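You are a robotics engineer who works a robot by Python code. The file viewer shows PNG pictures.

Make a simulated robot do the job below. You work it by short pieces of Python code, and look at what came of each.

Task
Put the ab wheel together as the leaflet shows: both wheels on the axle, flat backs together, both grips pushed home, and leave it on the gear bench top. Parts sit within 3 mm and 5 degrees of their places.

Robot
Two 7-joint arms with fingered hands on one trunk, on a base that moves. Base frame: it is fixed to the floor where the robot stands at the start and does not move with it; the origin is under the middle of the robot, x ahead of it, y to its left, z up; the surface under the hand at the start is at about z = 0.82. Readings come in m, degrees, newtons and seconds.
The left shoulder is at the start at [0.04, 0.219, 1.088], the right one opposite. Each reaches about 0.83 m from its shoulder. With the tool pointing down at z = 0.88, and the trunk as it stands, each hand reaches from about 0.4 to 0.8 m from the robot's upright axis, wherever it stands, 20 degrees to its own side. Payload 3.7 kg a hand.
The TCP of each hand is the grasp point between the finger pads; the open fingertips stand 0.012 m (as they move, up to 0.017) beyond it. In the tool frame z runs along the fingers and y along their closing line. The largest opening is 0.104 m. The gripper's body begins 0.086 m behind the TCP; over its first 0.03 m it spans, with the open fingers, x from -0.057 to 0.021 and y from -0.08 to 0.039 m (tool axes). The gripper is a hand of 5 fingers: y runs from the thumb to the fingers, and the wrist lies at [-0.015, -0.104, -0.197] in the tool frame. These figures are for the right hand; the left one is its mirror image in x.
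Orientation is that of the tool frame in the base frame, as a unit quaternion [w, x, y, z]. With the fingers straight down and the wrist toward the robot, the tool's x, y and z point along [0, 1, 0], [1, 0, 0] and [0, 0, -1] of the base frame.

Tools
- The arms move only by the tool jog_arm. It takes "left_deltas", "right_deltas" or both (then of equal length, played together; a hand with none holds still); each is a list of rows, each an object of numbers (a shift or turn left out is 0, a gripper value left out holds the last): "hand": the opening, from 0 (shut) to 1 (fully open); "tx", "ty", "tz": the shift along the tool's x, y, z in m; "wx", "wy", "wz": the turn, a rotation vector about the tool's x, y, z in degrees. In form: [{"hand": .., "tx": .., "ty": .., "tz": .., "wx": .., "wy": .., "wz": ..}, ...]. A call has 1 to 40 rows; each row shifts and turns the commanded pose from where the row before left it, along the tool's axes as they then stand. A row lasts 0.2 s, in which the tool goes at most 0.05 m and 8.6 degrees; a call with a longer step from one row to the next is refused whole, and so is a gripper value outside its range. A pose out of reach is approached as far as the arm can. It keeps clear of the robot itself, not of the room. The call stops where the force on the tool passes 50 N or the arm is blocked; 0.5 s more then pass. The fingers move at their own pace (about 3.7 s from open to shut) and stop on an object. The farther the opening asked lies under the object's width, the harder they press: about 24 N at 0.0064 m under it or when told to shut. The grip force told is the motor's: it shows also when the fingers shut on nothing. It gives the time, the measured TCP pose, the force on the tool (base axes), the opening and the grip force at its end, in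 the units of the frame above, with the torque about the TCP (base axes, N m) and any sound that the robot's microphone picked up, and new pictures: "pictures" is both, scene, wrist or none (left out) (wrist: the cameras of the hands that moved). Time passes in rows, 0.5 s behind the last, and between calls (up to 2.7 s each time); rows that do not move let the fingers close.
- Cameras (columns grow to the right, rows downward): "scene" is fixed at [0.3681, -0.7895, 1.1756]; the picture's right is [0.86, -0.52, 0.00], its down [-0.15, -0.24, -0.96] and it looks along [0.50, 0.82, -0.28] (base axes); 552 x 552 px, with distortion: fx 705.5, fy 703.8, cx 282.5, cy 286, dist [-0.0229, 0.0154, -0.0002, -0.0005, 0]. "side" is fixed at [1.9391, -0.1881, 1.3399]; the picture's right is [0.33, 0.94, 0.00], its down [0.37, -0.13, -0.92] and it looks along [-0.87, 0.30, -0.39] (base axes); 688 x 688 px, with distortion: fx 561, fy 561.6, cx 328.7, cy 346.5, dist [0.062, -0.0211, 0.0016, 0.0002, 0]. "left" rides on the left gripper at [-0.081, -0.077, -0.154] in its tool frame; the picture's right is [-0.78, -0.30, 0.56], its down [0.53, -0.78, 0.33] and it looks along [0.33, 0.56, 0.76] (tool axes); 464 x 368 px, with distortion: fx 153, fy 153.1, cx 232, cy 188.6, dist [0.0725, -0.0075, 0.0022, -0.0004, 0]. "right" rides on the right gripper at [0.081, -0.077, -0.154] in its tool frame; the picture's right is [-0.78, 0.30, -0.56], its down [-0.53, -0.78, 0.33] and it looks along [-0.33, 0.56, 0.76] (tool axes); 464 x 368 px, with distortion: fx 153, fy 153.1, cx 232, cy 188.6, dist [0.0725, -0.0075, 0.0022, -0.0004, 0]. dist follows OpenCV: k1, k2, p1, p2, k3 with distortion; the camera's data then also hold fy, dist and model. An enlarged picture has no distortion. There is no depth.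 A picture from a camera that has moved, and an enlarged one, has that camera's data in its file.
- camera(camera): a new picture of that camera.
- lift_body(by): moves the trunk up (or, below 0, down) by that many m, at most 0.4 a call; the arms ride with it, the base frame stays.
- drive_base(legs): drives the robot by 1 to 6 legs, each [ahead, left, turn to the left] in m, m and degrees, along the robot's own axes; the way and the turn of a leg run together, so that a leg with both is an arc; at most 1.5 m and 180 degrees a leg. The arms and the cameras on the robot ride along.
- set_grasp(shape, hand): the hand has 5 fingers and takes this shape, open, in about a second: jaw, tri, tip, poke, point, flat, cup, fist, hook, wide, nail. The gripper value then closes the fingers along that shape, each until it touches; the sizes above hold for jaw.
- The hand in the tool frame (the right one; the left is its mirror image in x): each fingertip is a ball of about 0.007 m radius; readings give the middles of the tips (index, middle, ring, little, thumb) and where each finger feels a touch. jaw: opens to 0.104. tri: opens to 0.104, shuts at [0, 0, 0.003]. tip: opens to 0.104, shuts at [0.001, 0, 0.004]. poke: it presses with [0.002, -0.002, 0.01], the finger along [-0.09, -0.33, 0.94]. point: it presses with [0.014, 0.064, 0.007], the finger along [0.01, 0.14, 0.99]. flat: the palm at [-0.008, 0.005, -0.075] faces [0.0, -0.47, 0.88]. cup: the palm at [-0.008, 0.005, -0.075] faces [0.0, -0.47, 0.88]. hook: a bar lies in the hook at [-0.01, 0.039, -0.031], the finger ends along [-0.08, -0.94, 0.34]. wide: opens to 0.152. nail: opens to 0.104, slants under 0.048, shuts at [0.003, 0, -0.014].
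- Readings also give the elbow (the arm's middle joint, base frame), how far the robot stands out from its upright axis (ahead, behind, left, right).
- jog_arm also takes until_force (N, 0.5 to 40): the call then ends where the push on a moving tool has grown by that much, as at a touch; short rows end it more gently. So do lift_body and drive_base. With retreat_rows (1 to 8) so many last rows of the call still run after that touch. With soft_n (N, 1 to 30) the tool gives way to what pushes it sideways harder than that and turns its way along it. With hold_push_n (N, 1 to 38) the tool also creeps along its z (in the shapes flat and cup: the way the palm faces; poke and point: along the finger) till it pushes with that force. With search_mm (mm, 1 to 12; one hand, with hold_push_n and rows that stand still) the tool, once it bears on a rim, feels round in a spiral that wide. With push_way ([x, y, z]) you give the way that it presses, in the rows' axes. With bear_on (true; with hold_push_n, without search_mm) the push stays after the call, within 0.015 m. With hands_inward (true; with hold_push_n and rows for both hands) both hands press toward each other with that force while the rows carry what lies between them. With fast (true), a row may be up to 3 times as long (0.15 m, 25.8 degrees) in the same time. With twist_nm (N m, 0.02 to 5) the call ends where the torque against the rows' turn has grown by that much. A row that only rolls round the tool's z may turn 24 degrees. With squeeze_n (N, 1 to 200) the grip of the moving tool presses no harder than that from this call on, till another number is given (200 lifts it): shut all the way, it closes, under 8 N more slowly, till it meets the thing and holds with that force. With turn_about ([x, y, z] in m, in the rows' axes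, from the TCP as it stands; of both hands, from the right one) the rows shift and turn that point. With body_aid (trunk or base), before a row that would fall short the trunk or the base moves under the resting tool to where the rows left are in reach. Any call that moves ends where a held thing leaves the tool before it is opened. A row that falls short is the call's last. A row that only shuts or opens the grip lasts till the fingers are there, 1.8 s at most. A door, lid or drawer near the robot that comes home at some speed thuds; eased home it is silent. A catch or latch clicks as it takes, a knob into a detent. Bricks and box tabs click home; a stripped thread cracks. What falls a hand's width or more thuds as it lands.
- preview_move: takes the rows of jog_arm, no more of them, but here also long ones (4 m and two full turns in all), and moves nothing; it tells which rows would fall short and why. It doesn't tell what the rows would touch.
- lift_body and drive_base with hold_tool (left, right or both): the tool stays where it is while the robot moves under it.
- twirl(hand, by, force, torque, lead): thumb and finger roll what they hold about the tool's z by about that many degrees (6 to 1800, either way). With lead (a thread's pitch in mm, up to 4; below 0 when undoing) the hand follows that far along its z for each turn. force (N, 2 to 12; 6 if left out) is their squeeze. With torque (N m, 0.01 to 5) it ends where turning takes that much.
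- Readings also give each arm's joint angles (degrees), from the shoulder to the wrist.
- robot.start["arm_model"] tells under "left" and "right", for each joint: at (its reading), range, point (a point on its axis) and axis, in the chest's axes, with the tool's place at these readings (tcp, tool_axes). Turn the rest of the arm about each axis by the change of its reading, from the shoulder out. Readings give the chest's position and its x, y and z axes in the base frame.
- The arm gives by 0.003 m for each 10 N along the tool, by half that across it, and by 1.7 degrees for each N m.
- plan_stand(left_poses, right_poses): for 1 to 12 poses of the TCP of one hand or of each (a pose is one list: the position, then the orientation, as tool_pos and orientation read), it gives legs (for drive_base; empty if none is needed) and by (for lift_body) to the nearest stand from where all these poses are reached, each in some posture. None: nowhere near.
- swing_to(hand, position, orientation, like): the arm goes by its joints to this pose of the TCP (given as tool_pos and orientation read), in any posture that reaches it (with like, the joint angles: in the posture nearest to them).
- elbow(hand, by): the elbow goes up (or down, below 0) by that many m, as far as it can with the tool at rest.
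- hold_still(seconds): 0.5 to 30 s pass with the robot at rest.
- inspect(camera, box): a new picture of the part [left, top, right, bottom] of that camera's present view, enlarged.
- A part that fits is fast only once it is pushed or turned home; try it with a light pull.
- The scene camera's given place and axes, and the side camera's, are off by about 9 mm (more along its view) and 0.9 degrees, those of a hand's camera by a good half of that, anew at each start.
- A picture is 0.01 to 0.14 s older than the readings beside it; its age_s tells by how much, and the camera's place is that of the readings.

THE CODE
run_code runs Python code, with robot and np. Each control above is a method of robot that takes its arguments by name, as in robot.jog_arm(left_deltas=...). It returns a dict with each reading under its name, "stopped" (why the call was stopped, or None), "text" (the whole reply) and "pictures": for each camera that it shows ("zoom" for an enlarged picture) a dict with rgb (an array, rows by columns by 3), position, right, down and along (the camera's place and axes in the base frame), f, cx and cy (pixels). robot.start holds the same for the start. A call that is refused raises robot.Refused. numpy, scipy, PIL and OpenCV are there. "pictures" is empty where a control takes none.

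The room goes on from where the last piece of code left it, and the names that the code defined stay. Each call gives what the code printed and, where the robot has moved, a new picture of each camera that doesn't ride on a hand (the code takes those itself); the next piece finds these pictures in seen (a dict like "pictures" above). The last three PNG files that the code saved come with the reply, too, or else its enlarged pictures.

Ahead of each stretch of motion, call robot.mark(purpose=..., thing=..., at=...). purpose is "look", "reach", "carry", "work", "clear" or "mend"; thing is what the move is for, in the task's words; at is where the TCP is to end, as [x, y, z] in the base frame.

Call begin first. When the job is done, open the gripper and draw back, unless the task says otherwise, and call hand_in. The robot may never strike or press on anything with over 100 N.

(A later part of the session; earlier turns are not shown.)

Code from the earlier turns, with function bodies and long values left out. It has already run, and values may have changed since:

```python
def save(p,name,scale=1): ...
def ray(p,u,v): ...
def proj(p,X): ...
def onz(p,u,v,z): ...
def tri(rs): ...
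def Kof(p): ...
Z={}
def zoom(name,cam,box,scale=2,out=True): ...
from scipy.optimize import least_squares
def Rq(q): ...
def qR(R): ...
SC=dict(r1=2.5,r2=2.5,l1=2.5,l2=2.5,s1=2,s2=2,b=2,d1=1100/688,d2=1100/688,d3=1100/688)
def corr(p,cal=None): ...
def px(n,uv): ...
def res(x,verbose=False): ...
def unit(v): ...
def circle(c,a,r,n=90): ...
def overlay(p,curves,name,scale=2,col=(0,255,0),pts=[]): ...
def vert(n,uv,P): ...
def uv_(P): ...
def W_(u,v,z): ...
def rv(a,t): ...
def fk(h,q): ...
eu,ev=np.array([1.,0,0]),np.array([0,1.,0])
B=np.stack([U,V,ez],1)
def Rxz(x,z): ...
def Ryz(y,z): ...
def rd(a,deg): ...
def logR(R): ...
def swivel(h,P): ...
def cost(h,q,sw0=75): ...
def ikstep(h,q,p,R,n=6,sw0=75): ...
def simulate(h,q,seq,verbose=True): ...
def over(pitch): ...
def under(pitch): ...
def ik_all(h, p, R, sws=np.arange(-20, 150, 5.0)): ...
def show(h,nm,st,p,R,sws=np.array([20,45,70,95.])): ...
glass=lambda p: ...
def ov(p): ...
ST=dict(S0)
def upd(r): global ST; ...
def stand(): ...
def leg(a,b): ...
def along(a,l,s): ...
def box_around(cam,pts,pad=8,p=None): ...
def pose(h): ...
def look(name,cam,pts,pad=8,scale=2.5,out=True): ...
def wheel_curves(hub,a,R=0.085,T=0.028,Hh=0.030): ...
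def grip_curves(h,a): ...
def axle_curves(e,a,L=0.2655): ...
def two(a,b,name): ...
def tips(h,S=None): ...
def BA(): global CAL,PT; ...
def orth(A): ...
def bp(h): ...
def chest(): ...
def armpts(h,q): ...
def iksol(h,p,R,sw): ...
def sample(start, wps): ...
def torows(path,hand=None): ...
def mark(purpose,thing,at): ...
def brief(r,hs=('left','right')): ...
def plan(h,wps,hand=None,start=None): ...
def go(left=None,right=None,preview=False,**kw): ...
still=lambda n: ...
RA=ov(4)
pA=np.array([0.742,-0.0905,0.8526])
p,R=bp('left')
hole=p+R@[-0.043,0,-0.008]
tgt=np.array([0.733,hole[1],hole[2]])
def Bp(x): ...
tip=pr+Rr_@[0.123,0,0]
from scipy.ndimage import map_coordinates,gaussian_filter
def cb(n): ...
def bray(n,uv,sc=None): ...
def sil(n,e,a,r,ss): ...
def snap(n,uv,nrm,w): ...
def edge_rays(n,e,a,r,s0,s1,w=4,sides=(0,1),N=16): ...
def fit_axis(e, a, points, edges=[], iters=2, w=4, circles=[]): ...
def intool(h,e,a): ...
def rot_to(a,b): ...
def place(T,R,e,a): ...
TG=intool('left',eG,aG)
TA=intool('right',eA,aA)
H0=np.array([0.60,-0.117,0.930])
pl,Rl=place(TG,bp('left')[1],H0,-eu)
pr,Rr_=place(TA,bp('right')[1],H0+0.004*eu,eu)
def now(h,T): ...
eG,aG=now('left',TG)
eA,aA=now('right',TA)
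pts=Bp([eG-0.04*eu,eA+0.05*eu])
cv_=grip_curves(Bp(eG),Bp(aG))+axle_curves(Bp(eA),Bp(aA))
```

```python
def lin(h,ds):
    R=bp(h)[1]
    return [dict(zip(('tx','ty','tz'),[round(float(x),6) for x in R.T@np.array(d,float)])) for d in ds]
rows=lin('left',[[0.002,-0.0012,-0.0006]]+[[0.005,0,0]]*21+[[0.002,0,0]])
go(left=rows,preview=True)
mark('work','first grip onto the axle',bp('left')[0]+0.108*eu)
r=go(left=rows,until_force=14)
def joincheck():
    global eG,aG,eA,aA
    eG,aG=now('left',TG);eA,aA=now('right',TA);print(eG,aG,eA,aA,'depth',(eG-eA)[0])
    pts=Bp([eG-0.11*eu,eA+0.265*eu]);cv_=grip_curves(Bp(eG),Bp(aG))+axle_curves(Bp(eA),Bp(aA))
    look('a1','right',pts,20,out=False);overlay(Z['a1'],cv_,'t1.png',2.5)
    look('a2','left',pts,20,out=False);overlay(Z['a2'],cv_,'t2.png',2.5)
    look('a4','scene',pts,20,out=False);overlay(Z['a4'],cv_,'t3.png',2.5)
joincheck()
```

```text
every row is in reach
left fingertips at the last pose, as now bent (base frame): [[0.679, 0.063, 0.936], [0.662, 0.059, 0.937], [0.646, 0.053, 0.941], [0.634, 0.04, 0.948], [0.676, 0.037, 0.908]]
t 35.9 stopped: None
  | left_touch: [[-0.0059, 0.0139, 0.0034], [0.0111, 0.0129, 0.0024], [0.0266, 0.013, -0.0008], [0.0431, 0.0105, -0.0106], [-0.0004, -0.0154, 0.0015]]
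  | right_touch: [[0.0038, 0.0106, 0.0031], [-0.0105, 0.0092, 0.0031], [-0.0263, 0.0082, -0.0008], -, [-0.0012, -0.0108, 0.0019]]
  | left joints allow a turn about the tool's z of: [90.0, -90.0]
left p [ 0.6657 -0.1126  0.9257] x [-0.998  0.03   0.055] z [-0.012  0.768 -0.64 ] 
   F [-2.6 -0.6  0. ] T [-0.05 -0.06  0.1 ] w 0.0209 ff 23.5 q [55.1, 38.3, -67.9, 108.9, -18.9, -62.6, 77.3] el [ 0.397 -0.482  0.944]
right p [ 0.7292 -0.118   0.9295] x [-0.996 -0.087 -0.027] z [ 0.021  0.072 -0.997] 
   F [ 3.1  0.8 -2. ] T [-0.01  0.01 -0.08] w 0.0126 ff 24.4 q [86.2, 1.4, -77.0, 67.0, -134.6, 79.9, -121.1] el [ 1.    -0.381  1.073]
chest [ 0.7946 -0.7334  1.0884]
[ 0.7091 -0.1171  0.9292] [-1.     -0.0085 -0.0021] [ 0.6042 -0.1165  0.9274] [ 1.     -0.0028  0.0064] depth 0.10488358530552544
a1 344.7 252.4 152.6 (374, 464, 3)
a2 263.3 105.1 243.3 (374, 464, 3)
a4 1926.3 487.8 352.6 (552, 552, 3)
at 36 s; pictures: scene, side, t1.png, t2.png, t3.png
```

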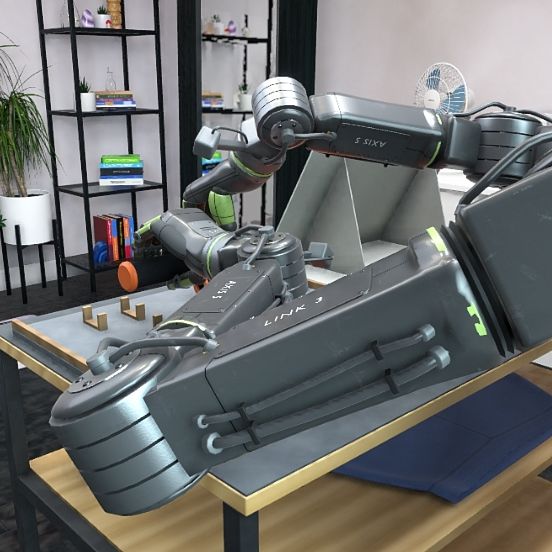

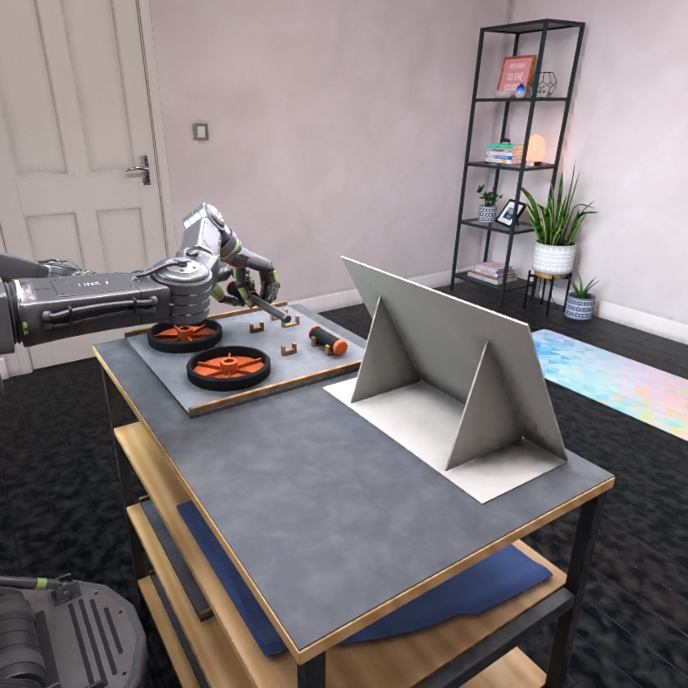

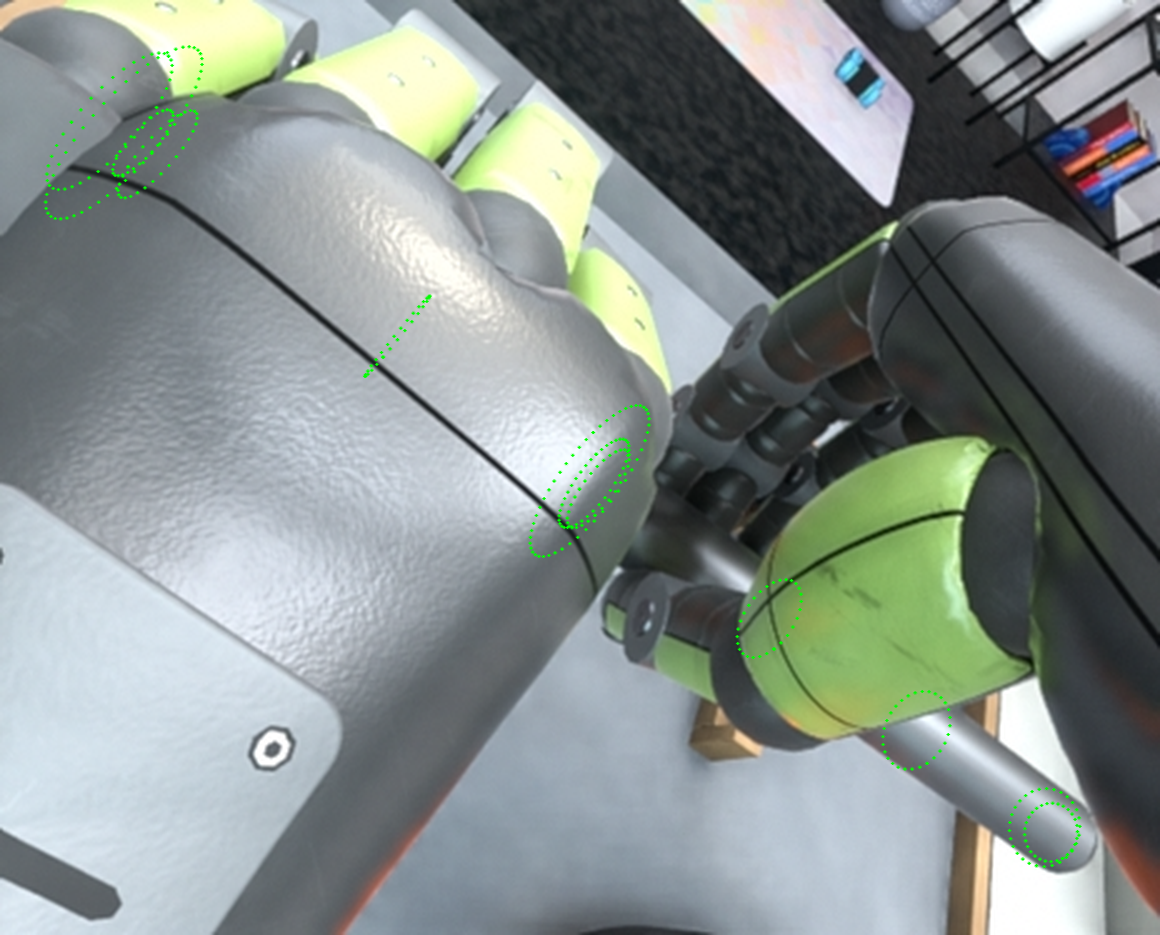

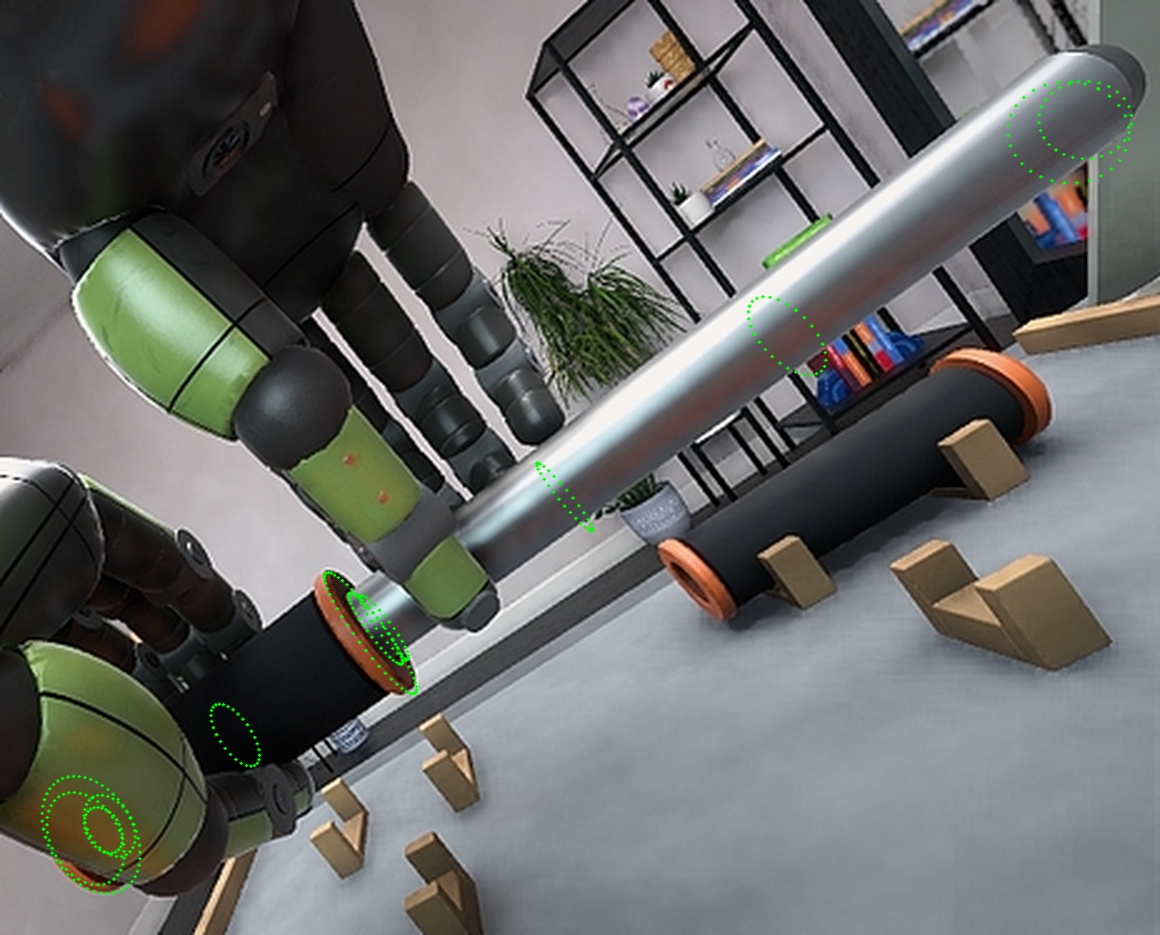

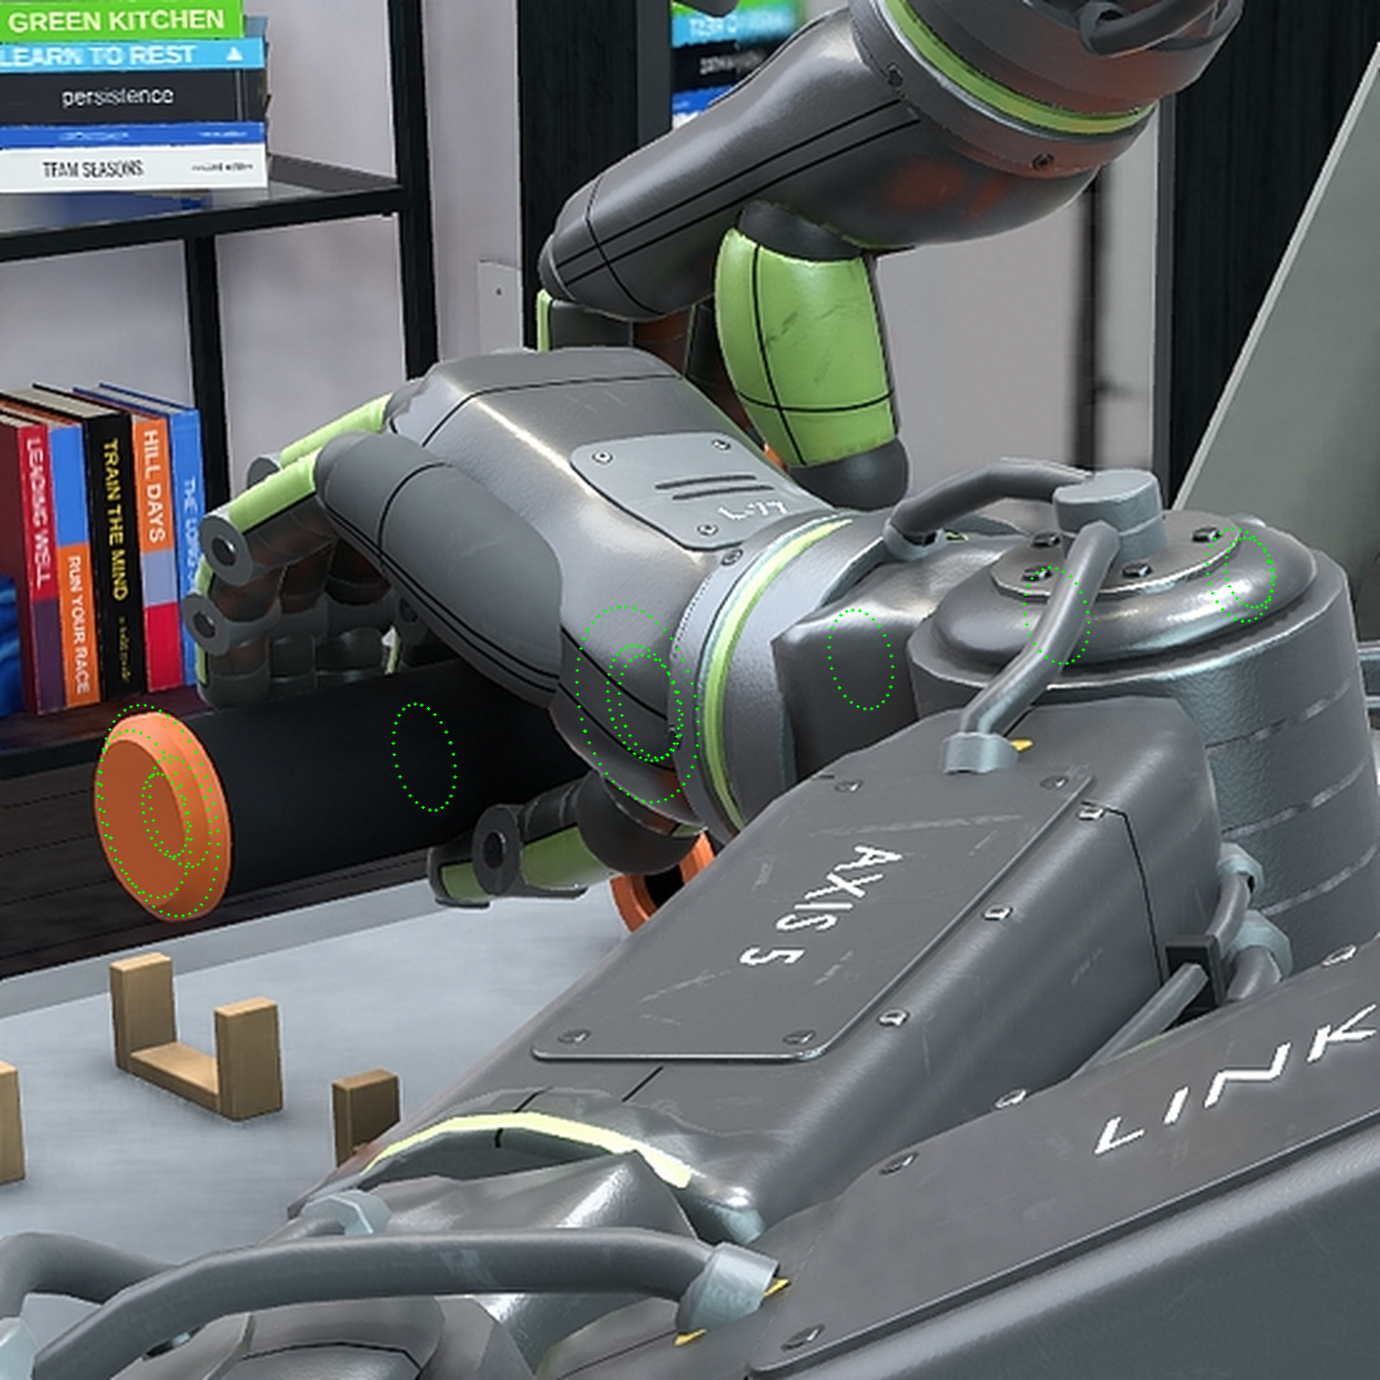

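```python
mark('work','first grip pushed home',bp('left')[0]+0.009*eu)
r=go(left=lin('left',[[0.0015,0,0]]*8)+still(2),until_force=22)
print(ST['left_fingertips'],ST['right_fingertips'])
def joincheck():
    global eG,aG,eA,aA
    eG,aG=now('left',TG);eA,aA=now('right',TA);print(eG,aG,eA,aA,'depth',(eG-eA)[0])
    pts=Bp([eG-0.02*eu,eA+0.27*eu])
    look('a2','left',pts,15,3)
    look('a3','side',pts,20,1.6)
    look('a1','right',pts,15,2)
joincheck()
```

```text
t 38.4 stopped: None
  | left_mean force: [-9.08, -2.51, 0.56]
  | left_touch: [[-0.0053, 0.0137, 0.0027], [0.0104, 0.0132, 0.0029], [0.0289, 0.0138, -0.0008], [0.0434, 0.0112, -0.0113], [0.0009, -0.0144, 0.0017]]
  | right_mean force: [8.83, 2.65, -2.33]
  | right_touch: [[0.0077, 0.0095, 0.0035], [-0.0111, 0.0078, 0.0024], [-0.0278, 0.0085, -0.0007], -, [-0.0031, -0.0099, 0.0018]]
  | left joints allow a turn about the tool's z of: [90.0, -90.0]
  | heard: snap
left p [ 0.6746 -0.1116  0.9245] x [-0.998  0.029  0.056] z [-0.013  0.769 -0.64 ] 
   F [-9.5  1.2  0.7] T [ 0.02 -0.06  0.05] w 0.0205 ff 24.4 q [55.1, 36.7, -67.9, 108.2, -19.2, -63.4, 76.6] el [ 0.403 -0.476  0.946]
right p [ 0.7335 -0.116   0.9298] x [-0.996 -0.078 -0.033] z [ 0.027  0.072 -0.997] 
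   F [10.   0.4 -2.2] T [-0.01  0.01 -0.14] w 0.0118 ff 23.8 q [86.2, 1.7, -77.0, 67.1, -134.7, 80.1, -121.0] el [ 1.003 -0.378  1.073]
chest [ 0.7947 -0.7333  1.0884]
[[-0.0047, 0.0172, 0.0035], [0.0108, 0.0178, 0.0037], [0.0284, 0.0167, 0.0003], [0.0438, 0.0158, -0.0122], [0.001, -0.0203, 0.0033]] [[0.0078, 0.0143, 0.0042], [-0.0114, 0.0129, 0.0045], [-0.028, 0.0127, 0.002], [-0.0428, 0.0114, -0.0114], [-0.002, -0.0151, 0.003]]
[ 0.7179 -0.1161  0.9279] [-1.     -0.0092 -0.0013] [ 0.6086 -0.1133  0.927 ] [ 0.9998 -0.0125  0.0121] depth 0.10938966187287713
a2 346.1 8.8 304.8 (374, 464, 3)
a3 4832.6 848.6 662.4 (688, 688, 3)
a1 578.0 128.0 19.2 (374, 464, 3)
at 38 s; pictures: scene, side, a2.png, a3.png, a1.png
```

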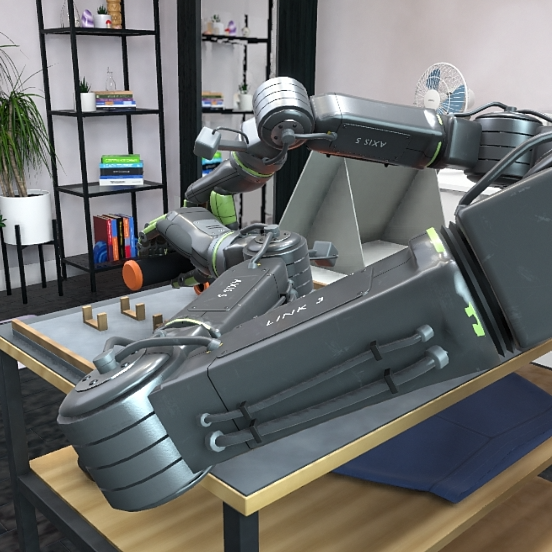

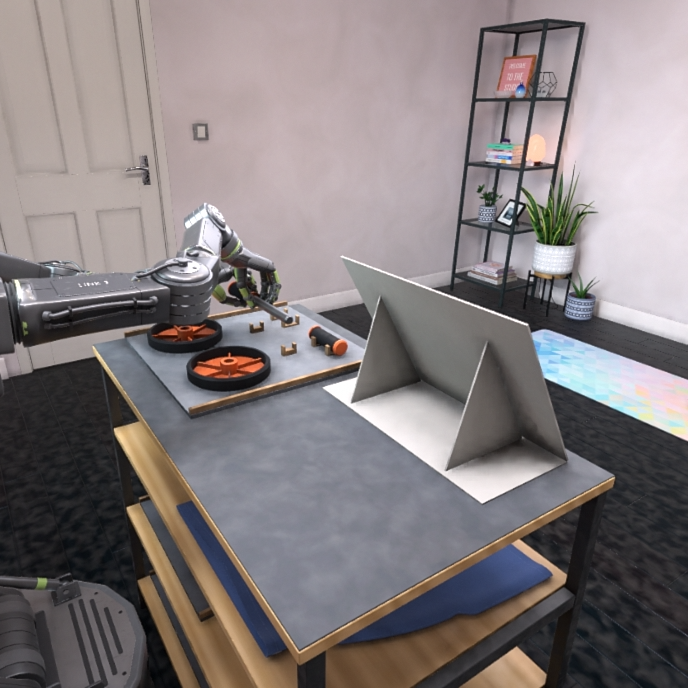

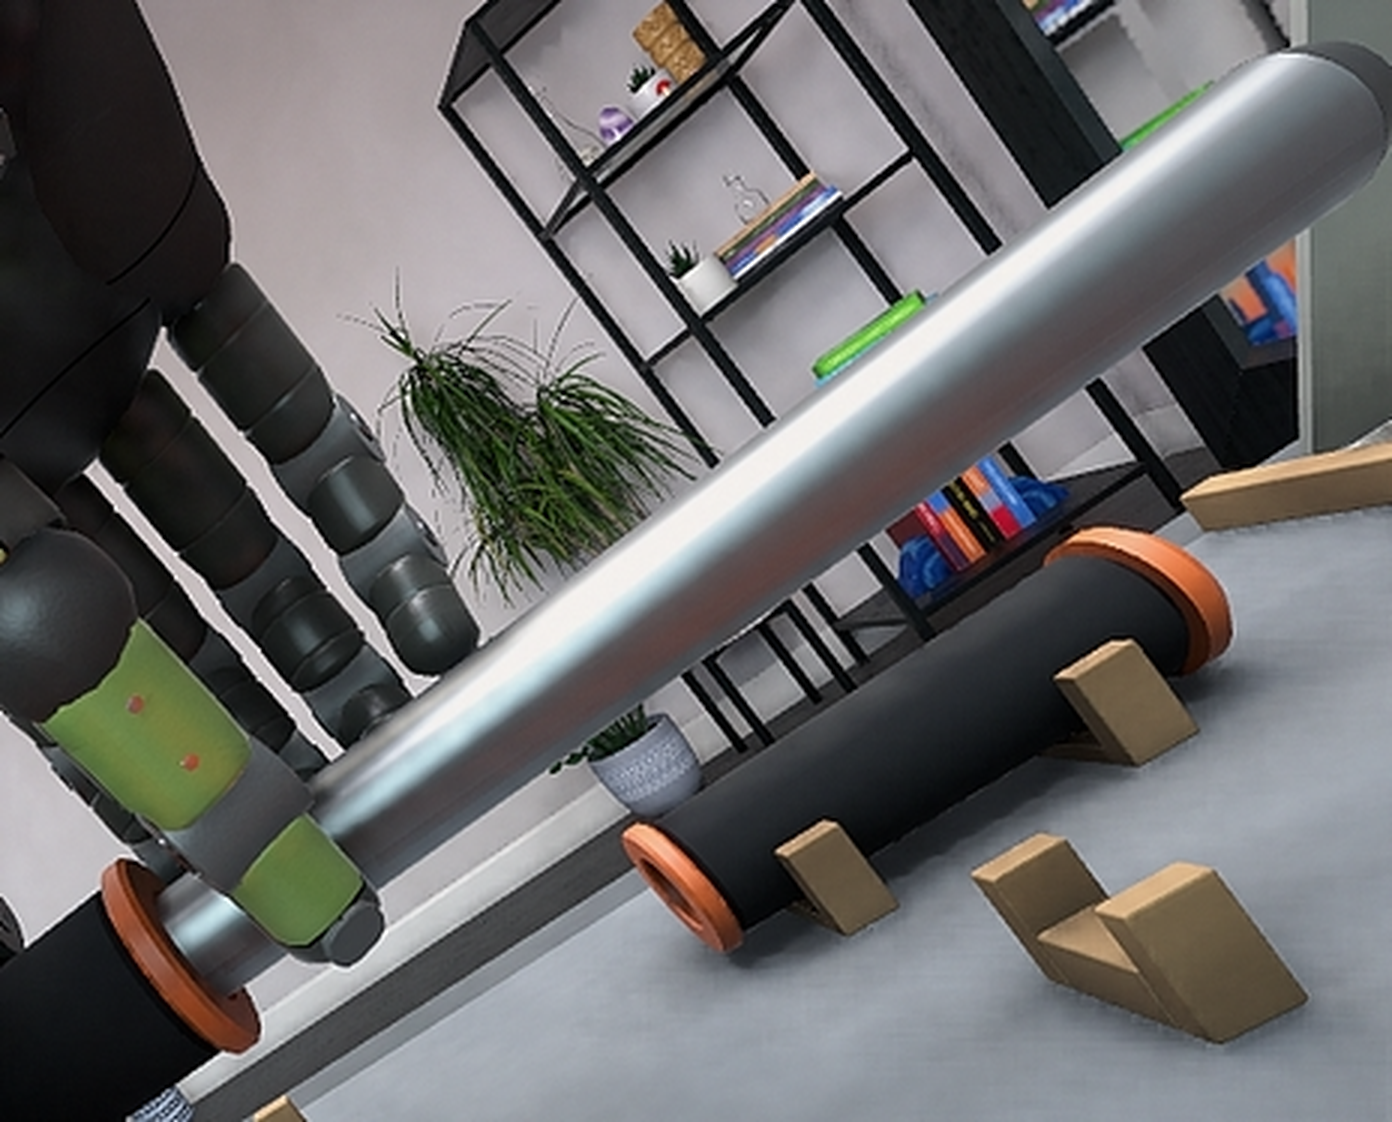

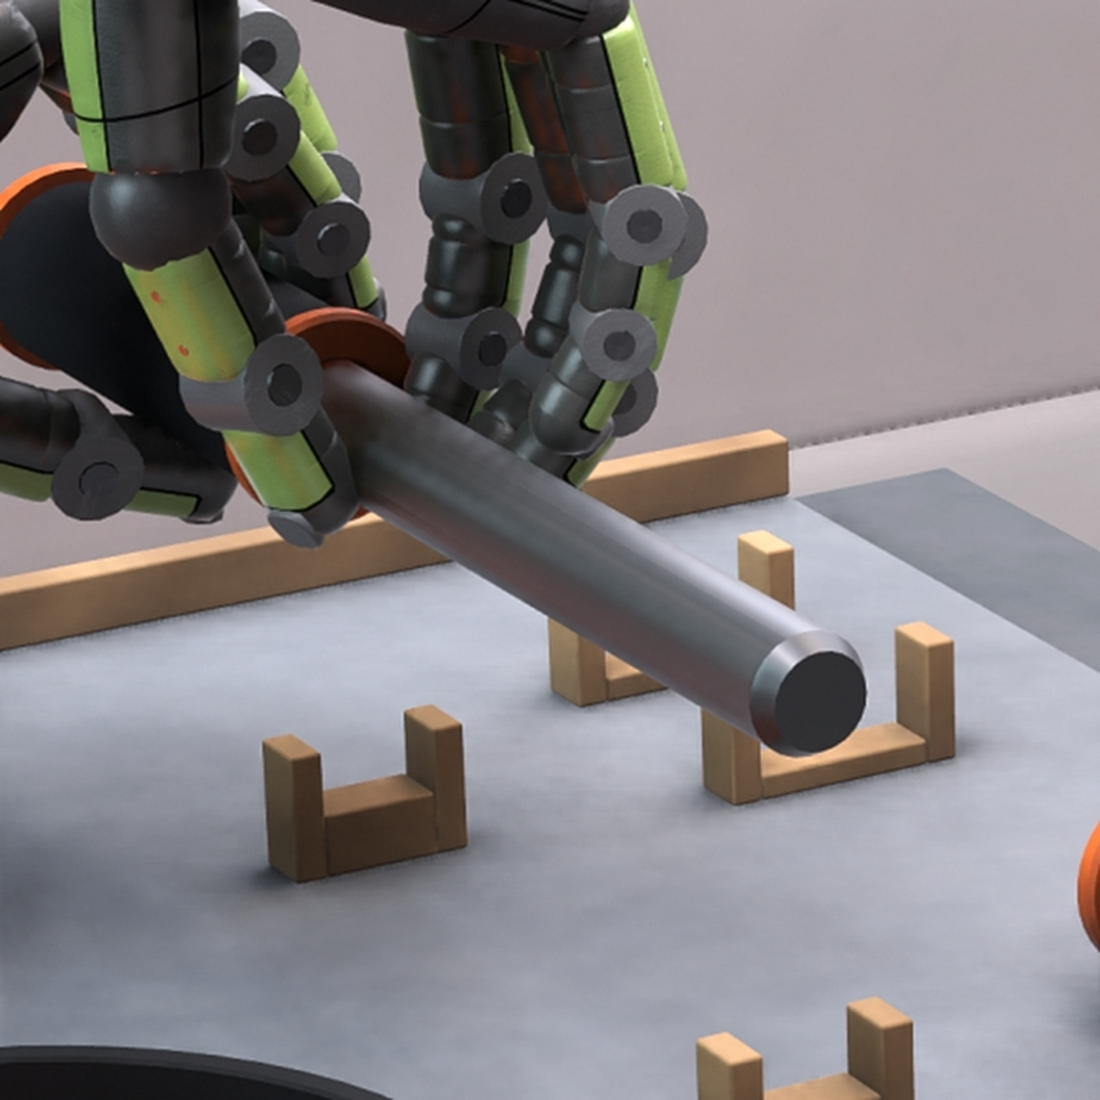

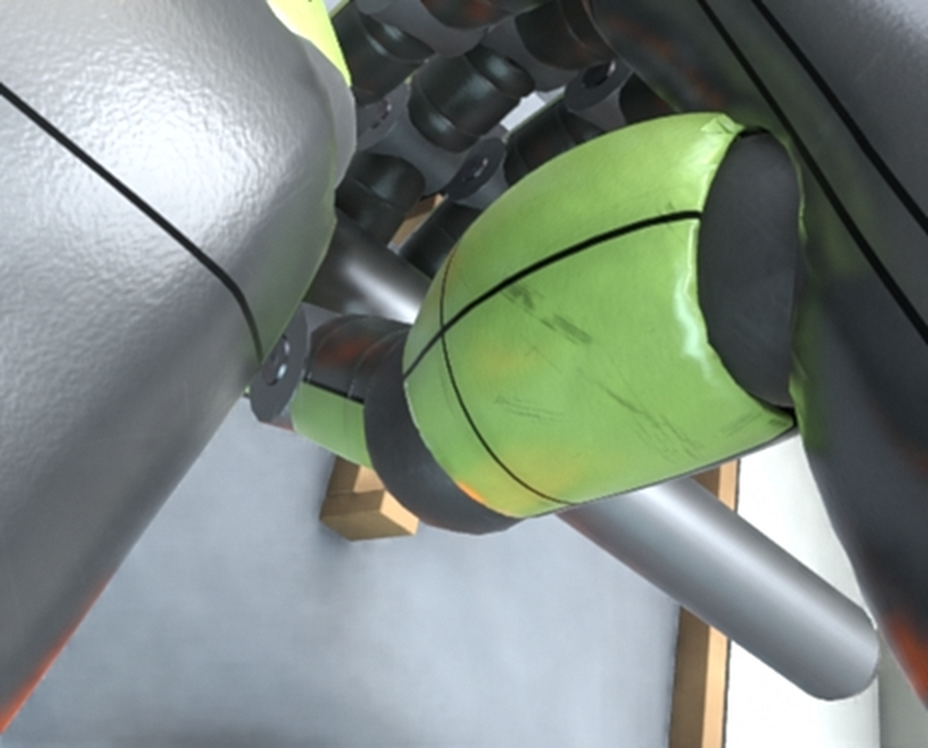

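```python
mark('work','first grip, light pull to check the fit',bp('left')[0]-0.010*eu)
r=go(left=lin('left',[[-0.003,0,0]]*4)+still(3),until_force=16)
joincheck()
```

```text
t 40.0 stopped: None
  | left_mean force: [-1.24, 0.14, -0.06]
  | left_touch: [[-0.006, 0.0144, 0.0018], [0.0107, 0.0142, 0.0031], [0.0285, 0.013, -0.0015], [0.043, 0.0106, -0.0122], [0.0018, -0.0154, 0.0022]]
  | right_mean force: [1.56, -0.19, -2.37]
  | right_touch: [[0.0076, 0.0096, 0.0033], [-0.0113, 0.0079, 0.0039], [-0.0276, 0.0074, 0.0004], -, [-0.0007, -0.0103, 0.0003]]
  | left joints allow a turn about the tool's z of: [90.0, -90.0]
left p [ 0.6667 -0.1127  0.9251] x [-0.998  0.043  0.055] z [-0.002  0.768 -0.641] 
   F [-0.8  0.8  0. ] T [ 0.01 -0.03 -0.03] w 0.0202 ff 23.9 q [55.7, 38.7, -68.6, 108.9, -18.5, -62.0, 77.7] el [ 0.393 -0.481  0.944]
right p [ 0.7279 -0.1175  0.9295] x [-0.995 -0.091 -0.026] z [ 0.02   0.071 -0.997] 
   F [ 0.9  0.5 -3.2] T [-0.01 -0.04  0.02] w 0.0127 ff 23.6 q [86.2, 1.3, -76.9, 67.1, -134.4, 79.8, -121.3] el [ 1.002 -0.377  1.074]
chest [ 0.795  -0.733   1.0885]
[ 0.71   -0.1177  0.9286] [-1.      0.0044 -0.0021] [ 0.603  -0.1165  0.9275] [1.     0.0009 0.0057] depth 0.10704998269288524
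a2 339.5 8.7 305.5 (374, 464, 3)
a3 4898.2 877.3 675.3 (688, 688, 3)
a1 562.4 130.8 20.6 (374, 464, 3)
at 40 s; pictures: scene, side, a2.png, a3.png, a1.png
```

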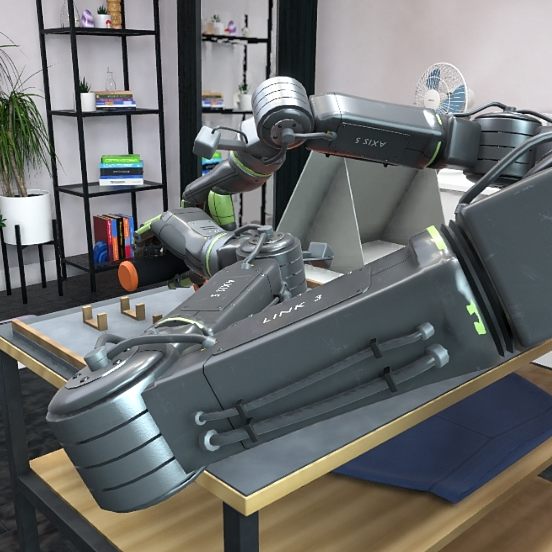

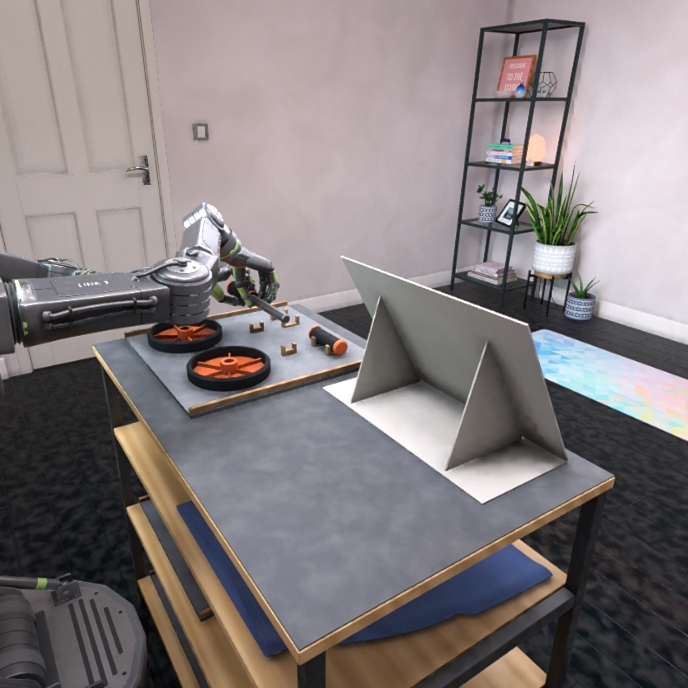

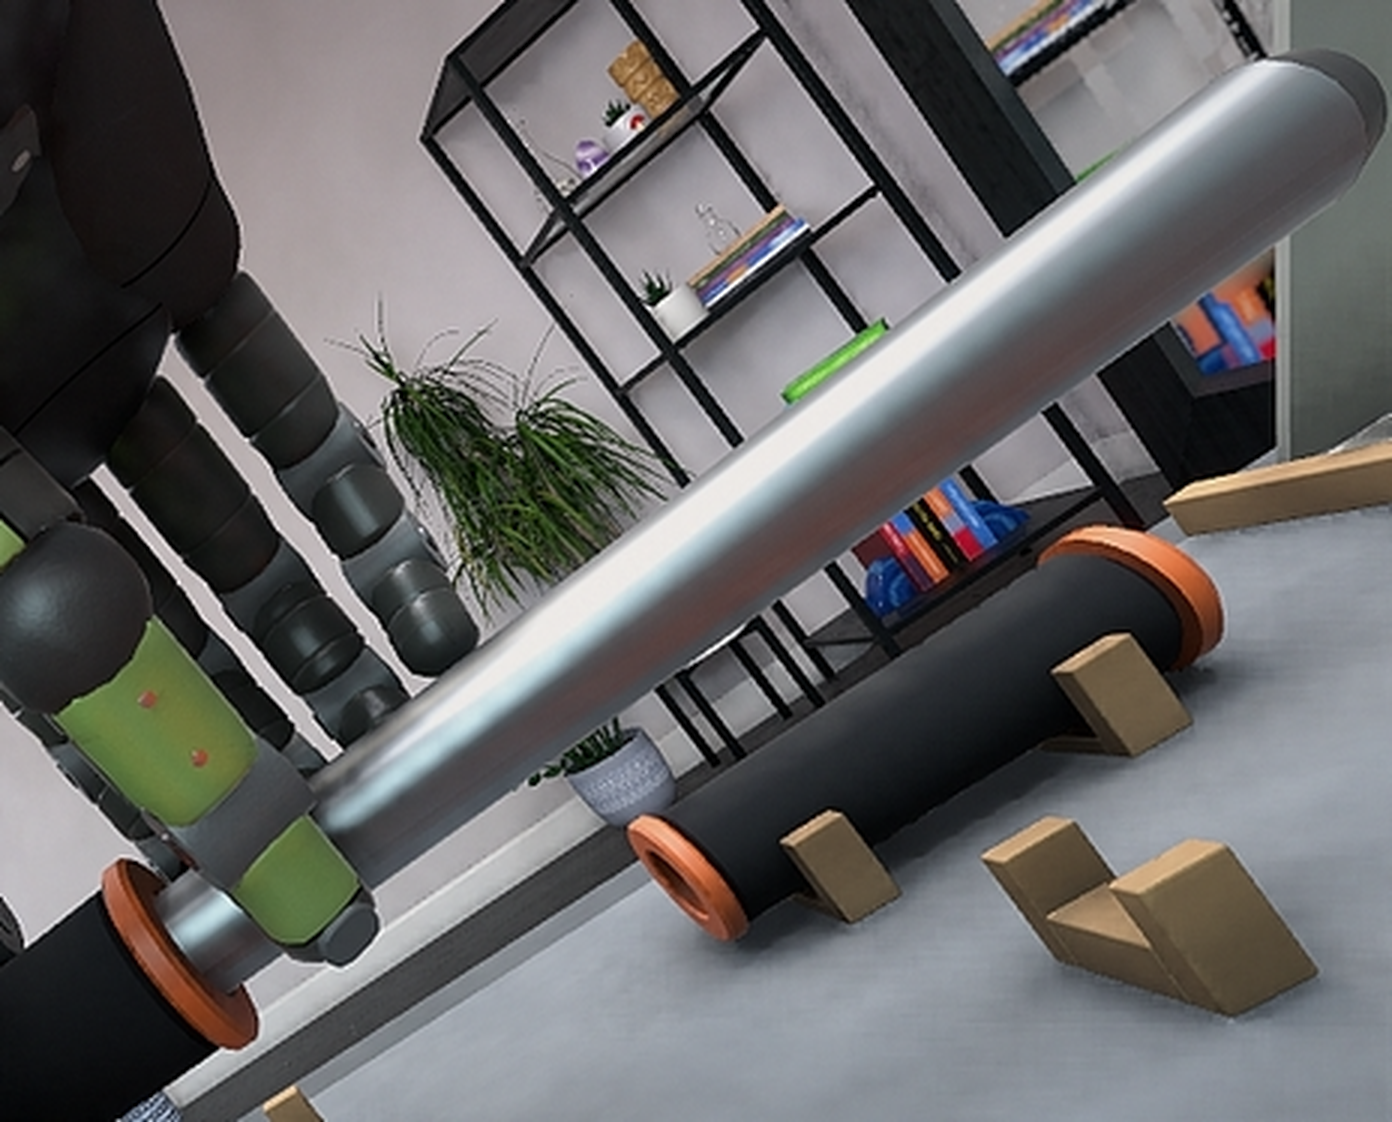

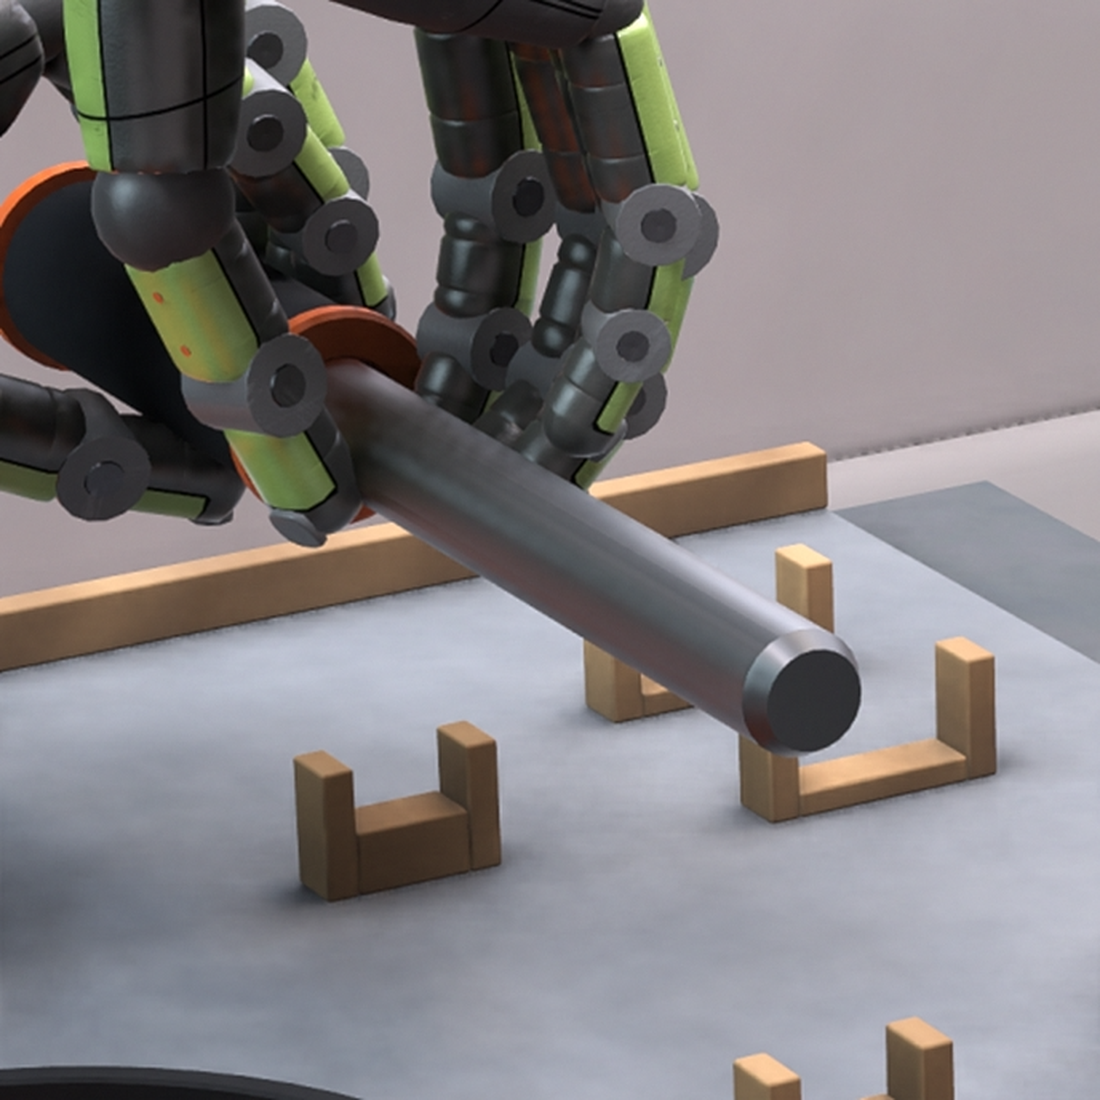

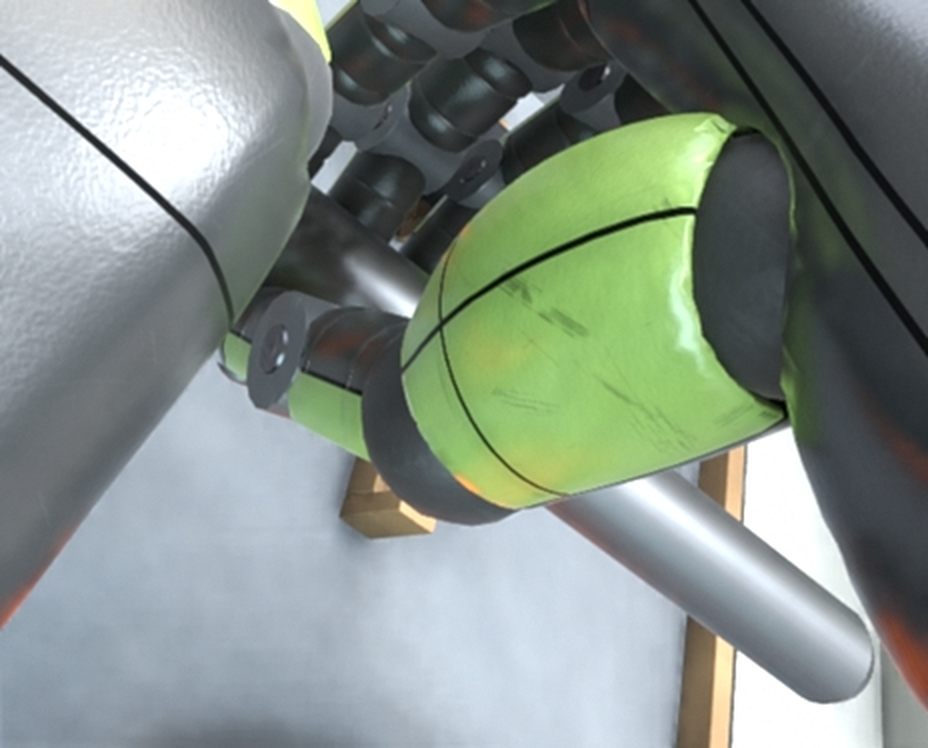

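```python
mark('work','first grip, light pull to check the fit',bp('left')[0]-0.006*eu)
r=go(left=lin('left',[[-0.003,0,0]]*3)+still(3),until_force=8)
eG,aG=now('left',TG);eA,aA=now('right',TA);print('depth',(eG-eA)[0])
pts=Bp([eG-0.02*eu,eA+0.275*eu]);look('a2','left',pts,18,3)
```

```text
t 41.4 stopped: None
  | left_mean force: [4.78, 1.98, 0.2]
  | left_touch: [[-0.0057, 0.0143, 0.0021], [0.0113, 0.013, 0.003], [0.027, 0.0116, -0.0021], [0.0431, 0.0107, -0.0118], [-0.0008, -0.0147, 0.002]]
  | right_mean force: [-5.36, -1.55, -2.22]
  | right_touch: [[0.0098, 0.0103, 0.0034], [-0.0114, 0.0069, 0.003], [-0.0275, 0.0078, -0.0003], -, [0.0015, -0.0095, 0.0021]]
  | left joints allow a turn about the tool's z of: [90.0, -90.0]
left p [ 0.6614 -0.1143  0.9253] x [-0.997  0.047  0.053] z [ 0.002  0.768 -0.641] 
   F [5.  1.  0.6] T [0.01 0.04 0.  ] w 0.0208 ff 24.1 q [55.4, 39.9, -68.2, 109.4, -18.4, -61.0, 77.9] el [ 0.39  -0.485  0.949]
right p [ 0.7243 -0.1186  0.9306] x [-0.995 -0.102 -0.024] z [ 0.017  0.069 -0.997] 
   F [-4.8 -0.2 -1.9] T [-0.04  0.01  0.08] w 0.0125 ff 24.3 q [86.3, 1.1, -76.9, 66.9, -134.2, 79.5, -121.5] el [ 1.002 -0.378  1.074]
chest [ 0.795  -0.733   1.0885]
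depth 0.10539976312665056
a2 324.7 17.5 307.4 (374, 464, 3)
at 41 s; pictures: scene, side, a2.png
```

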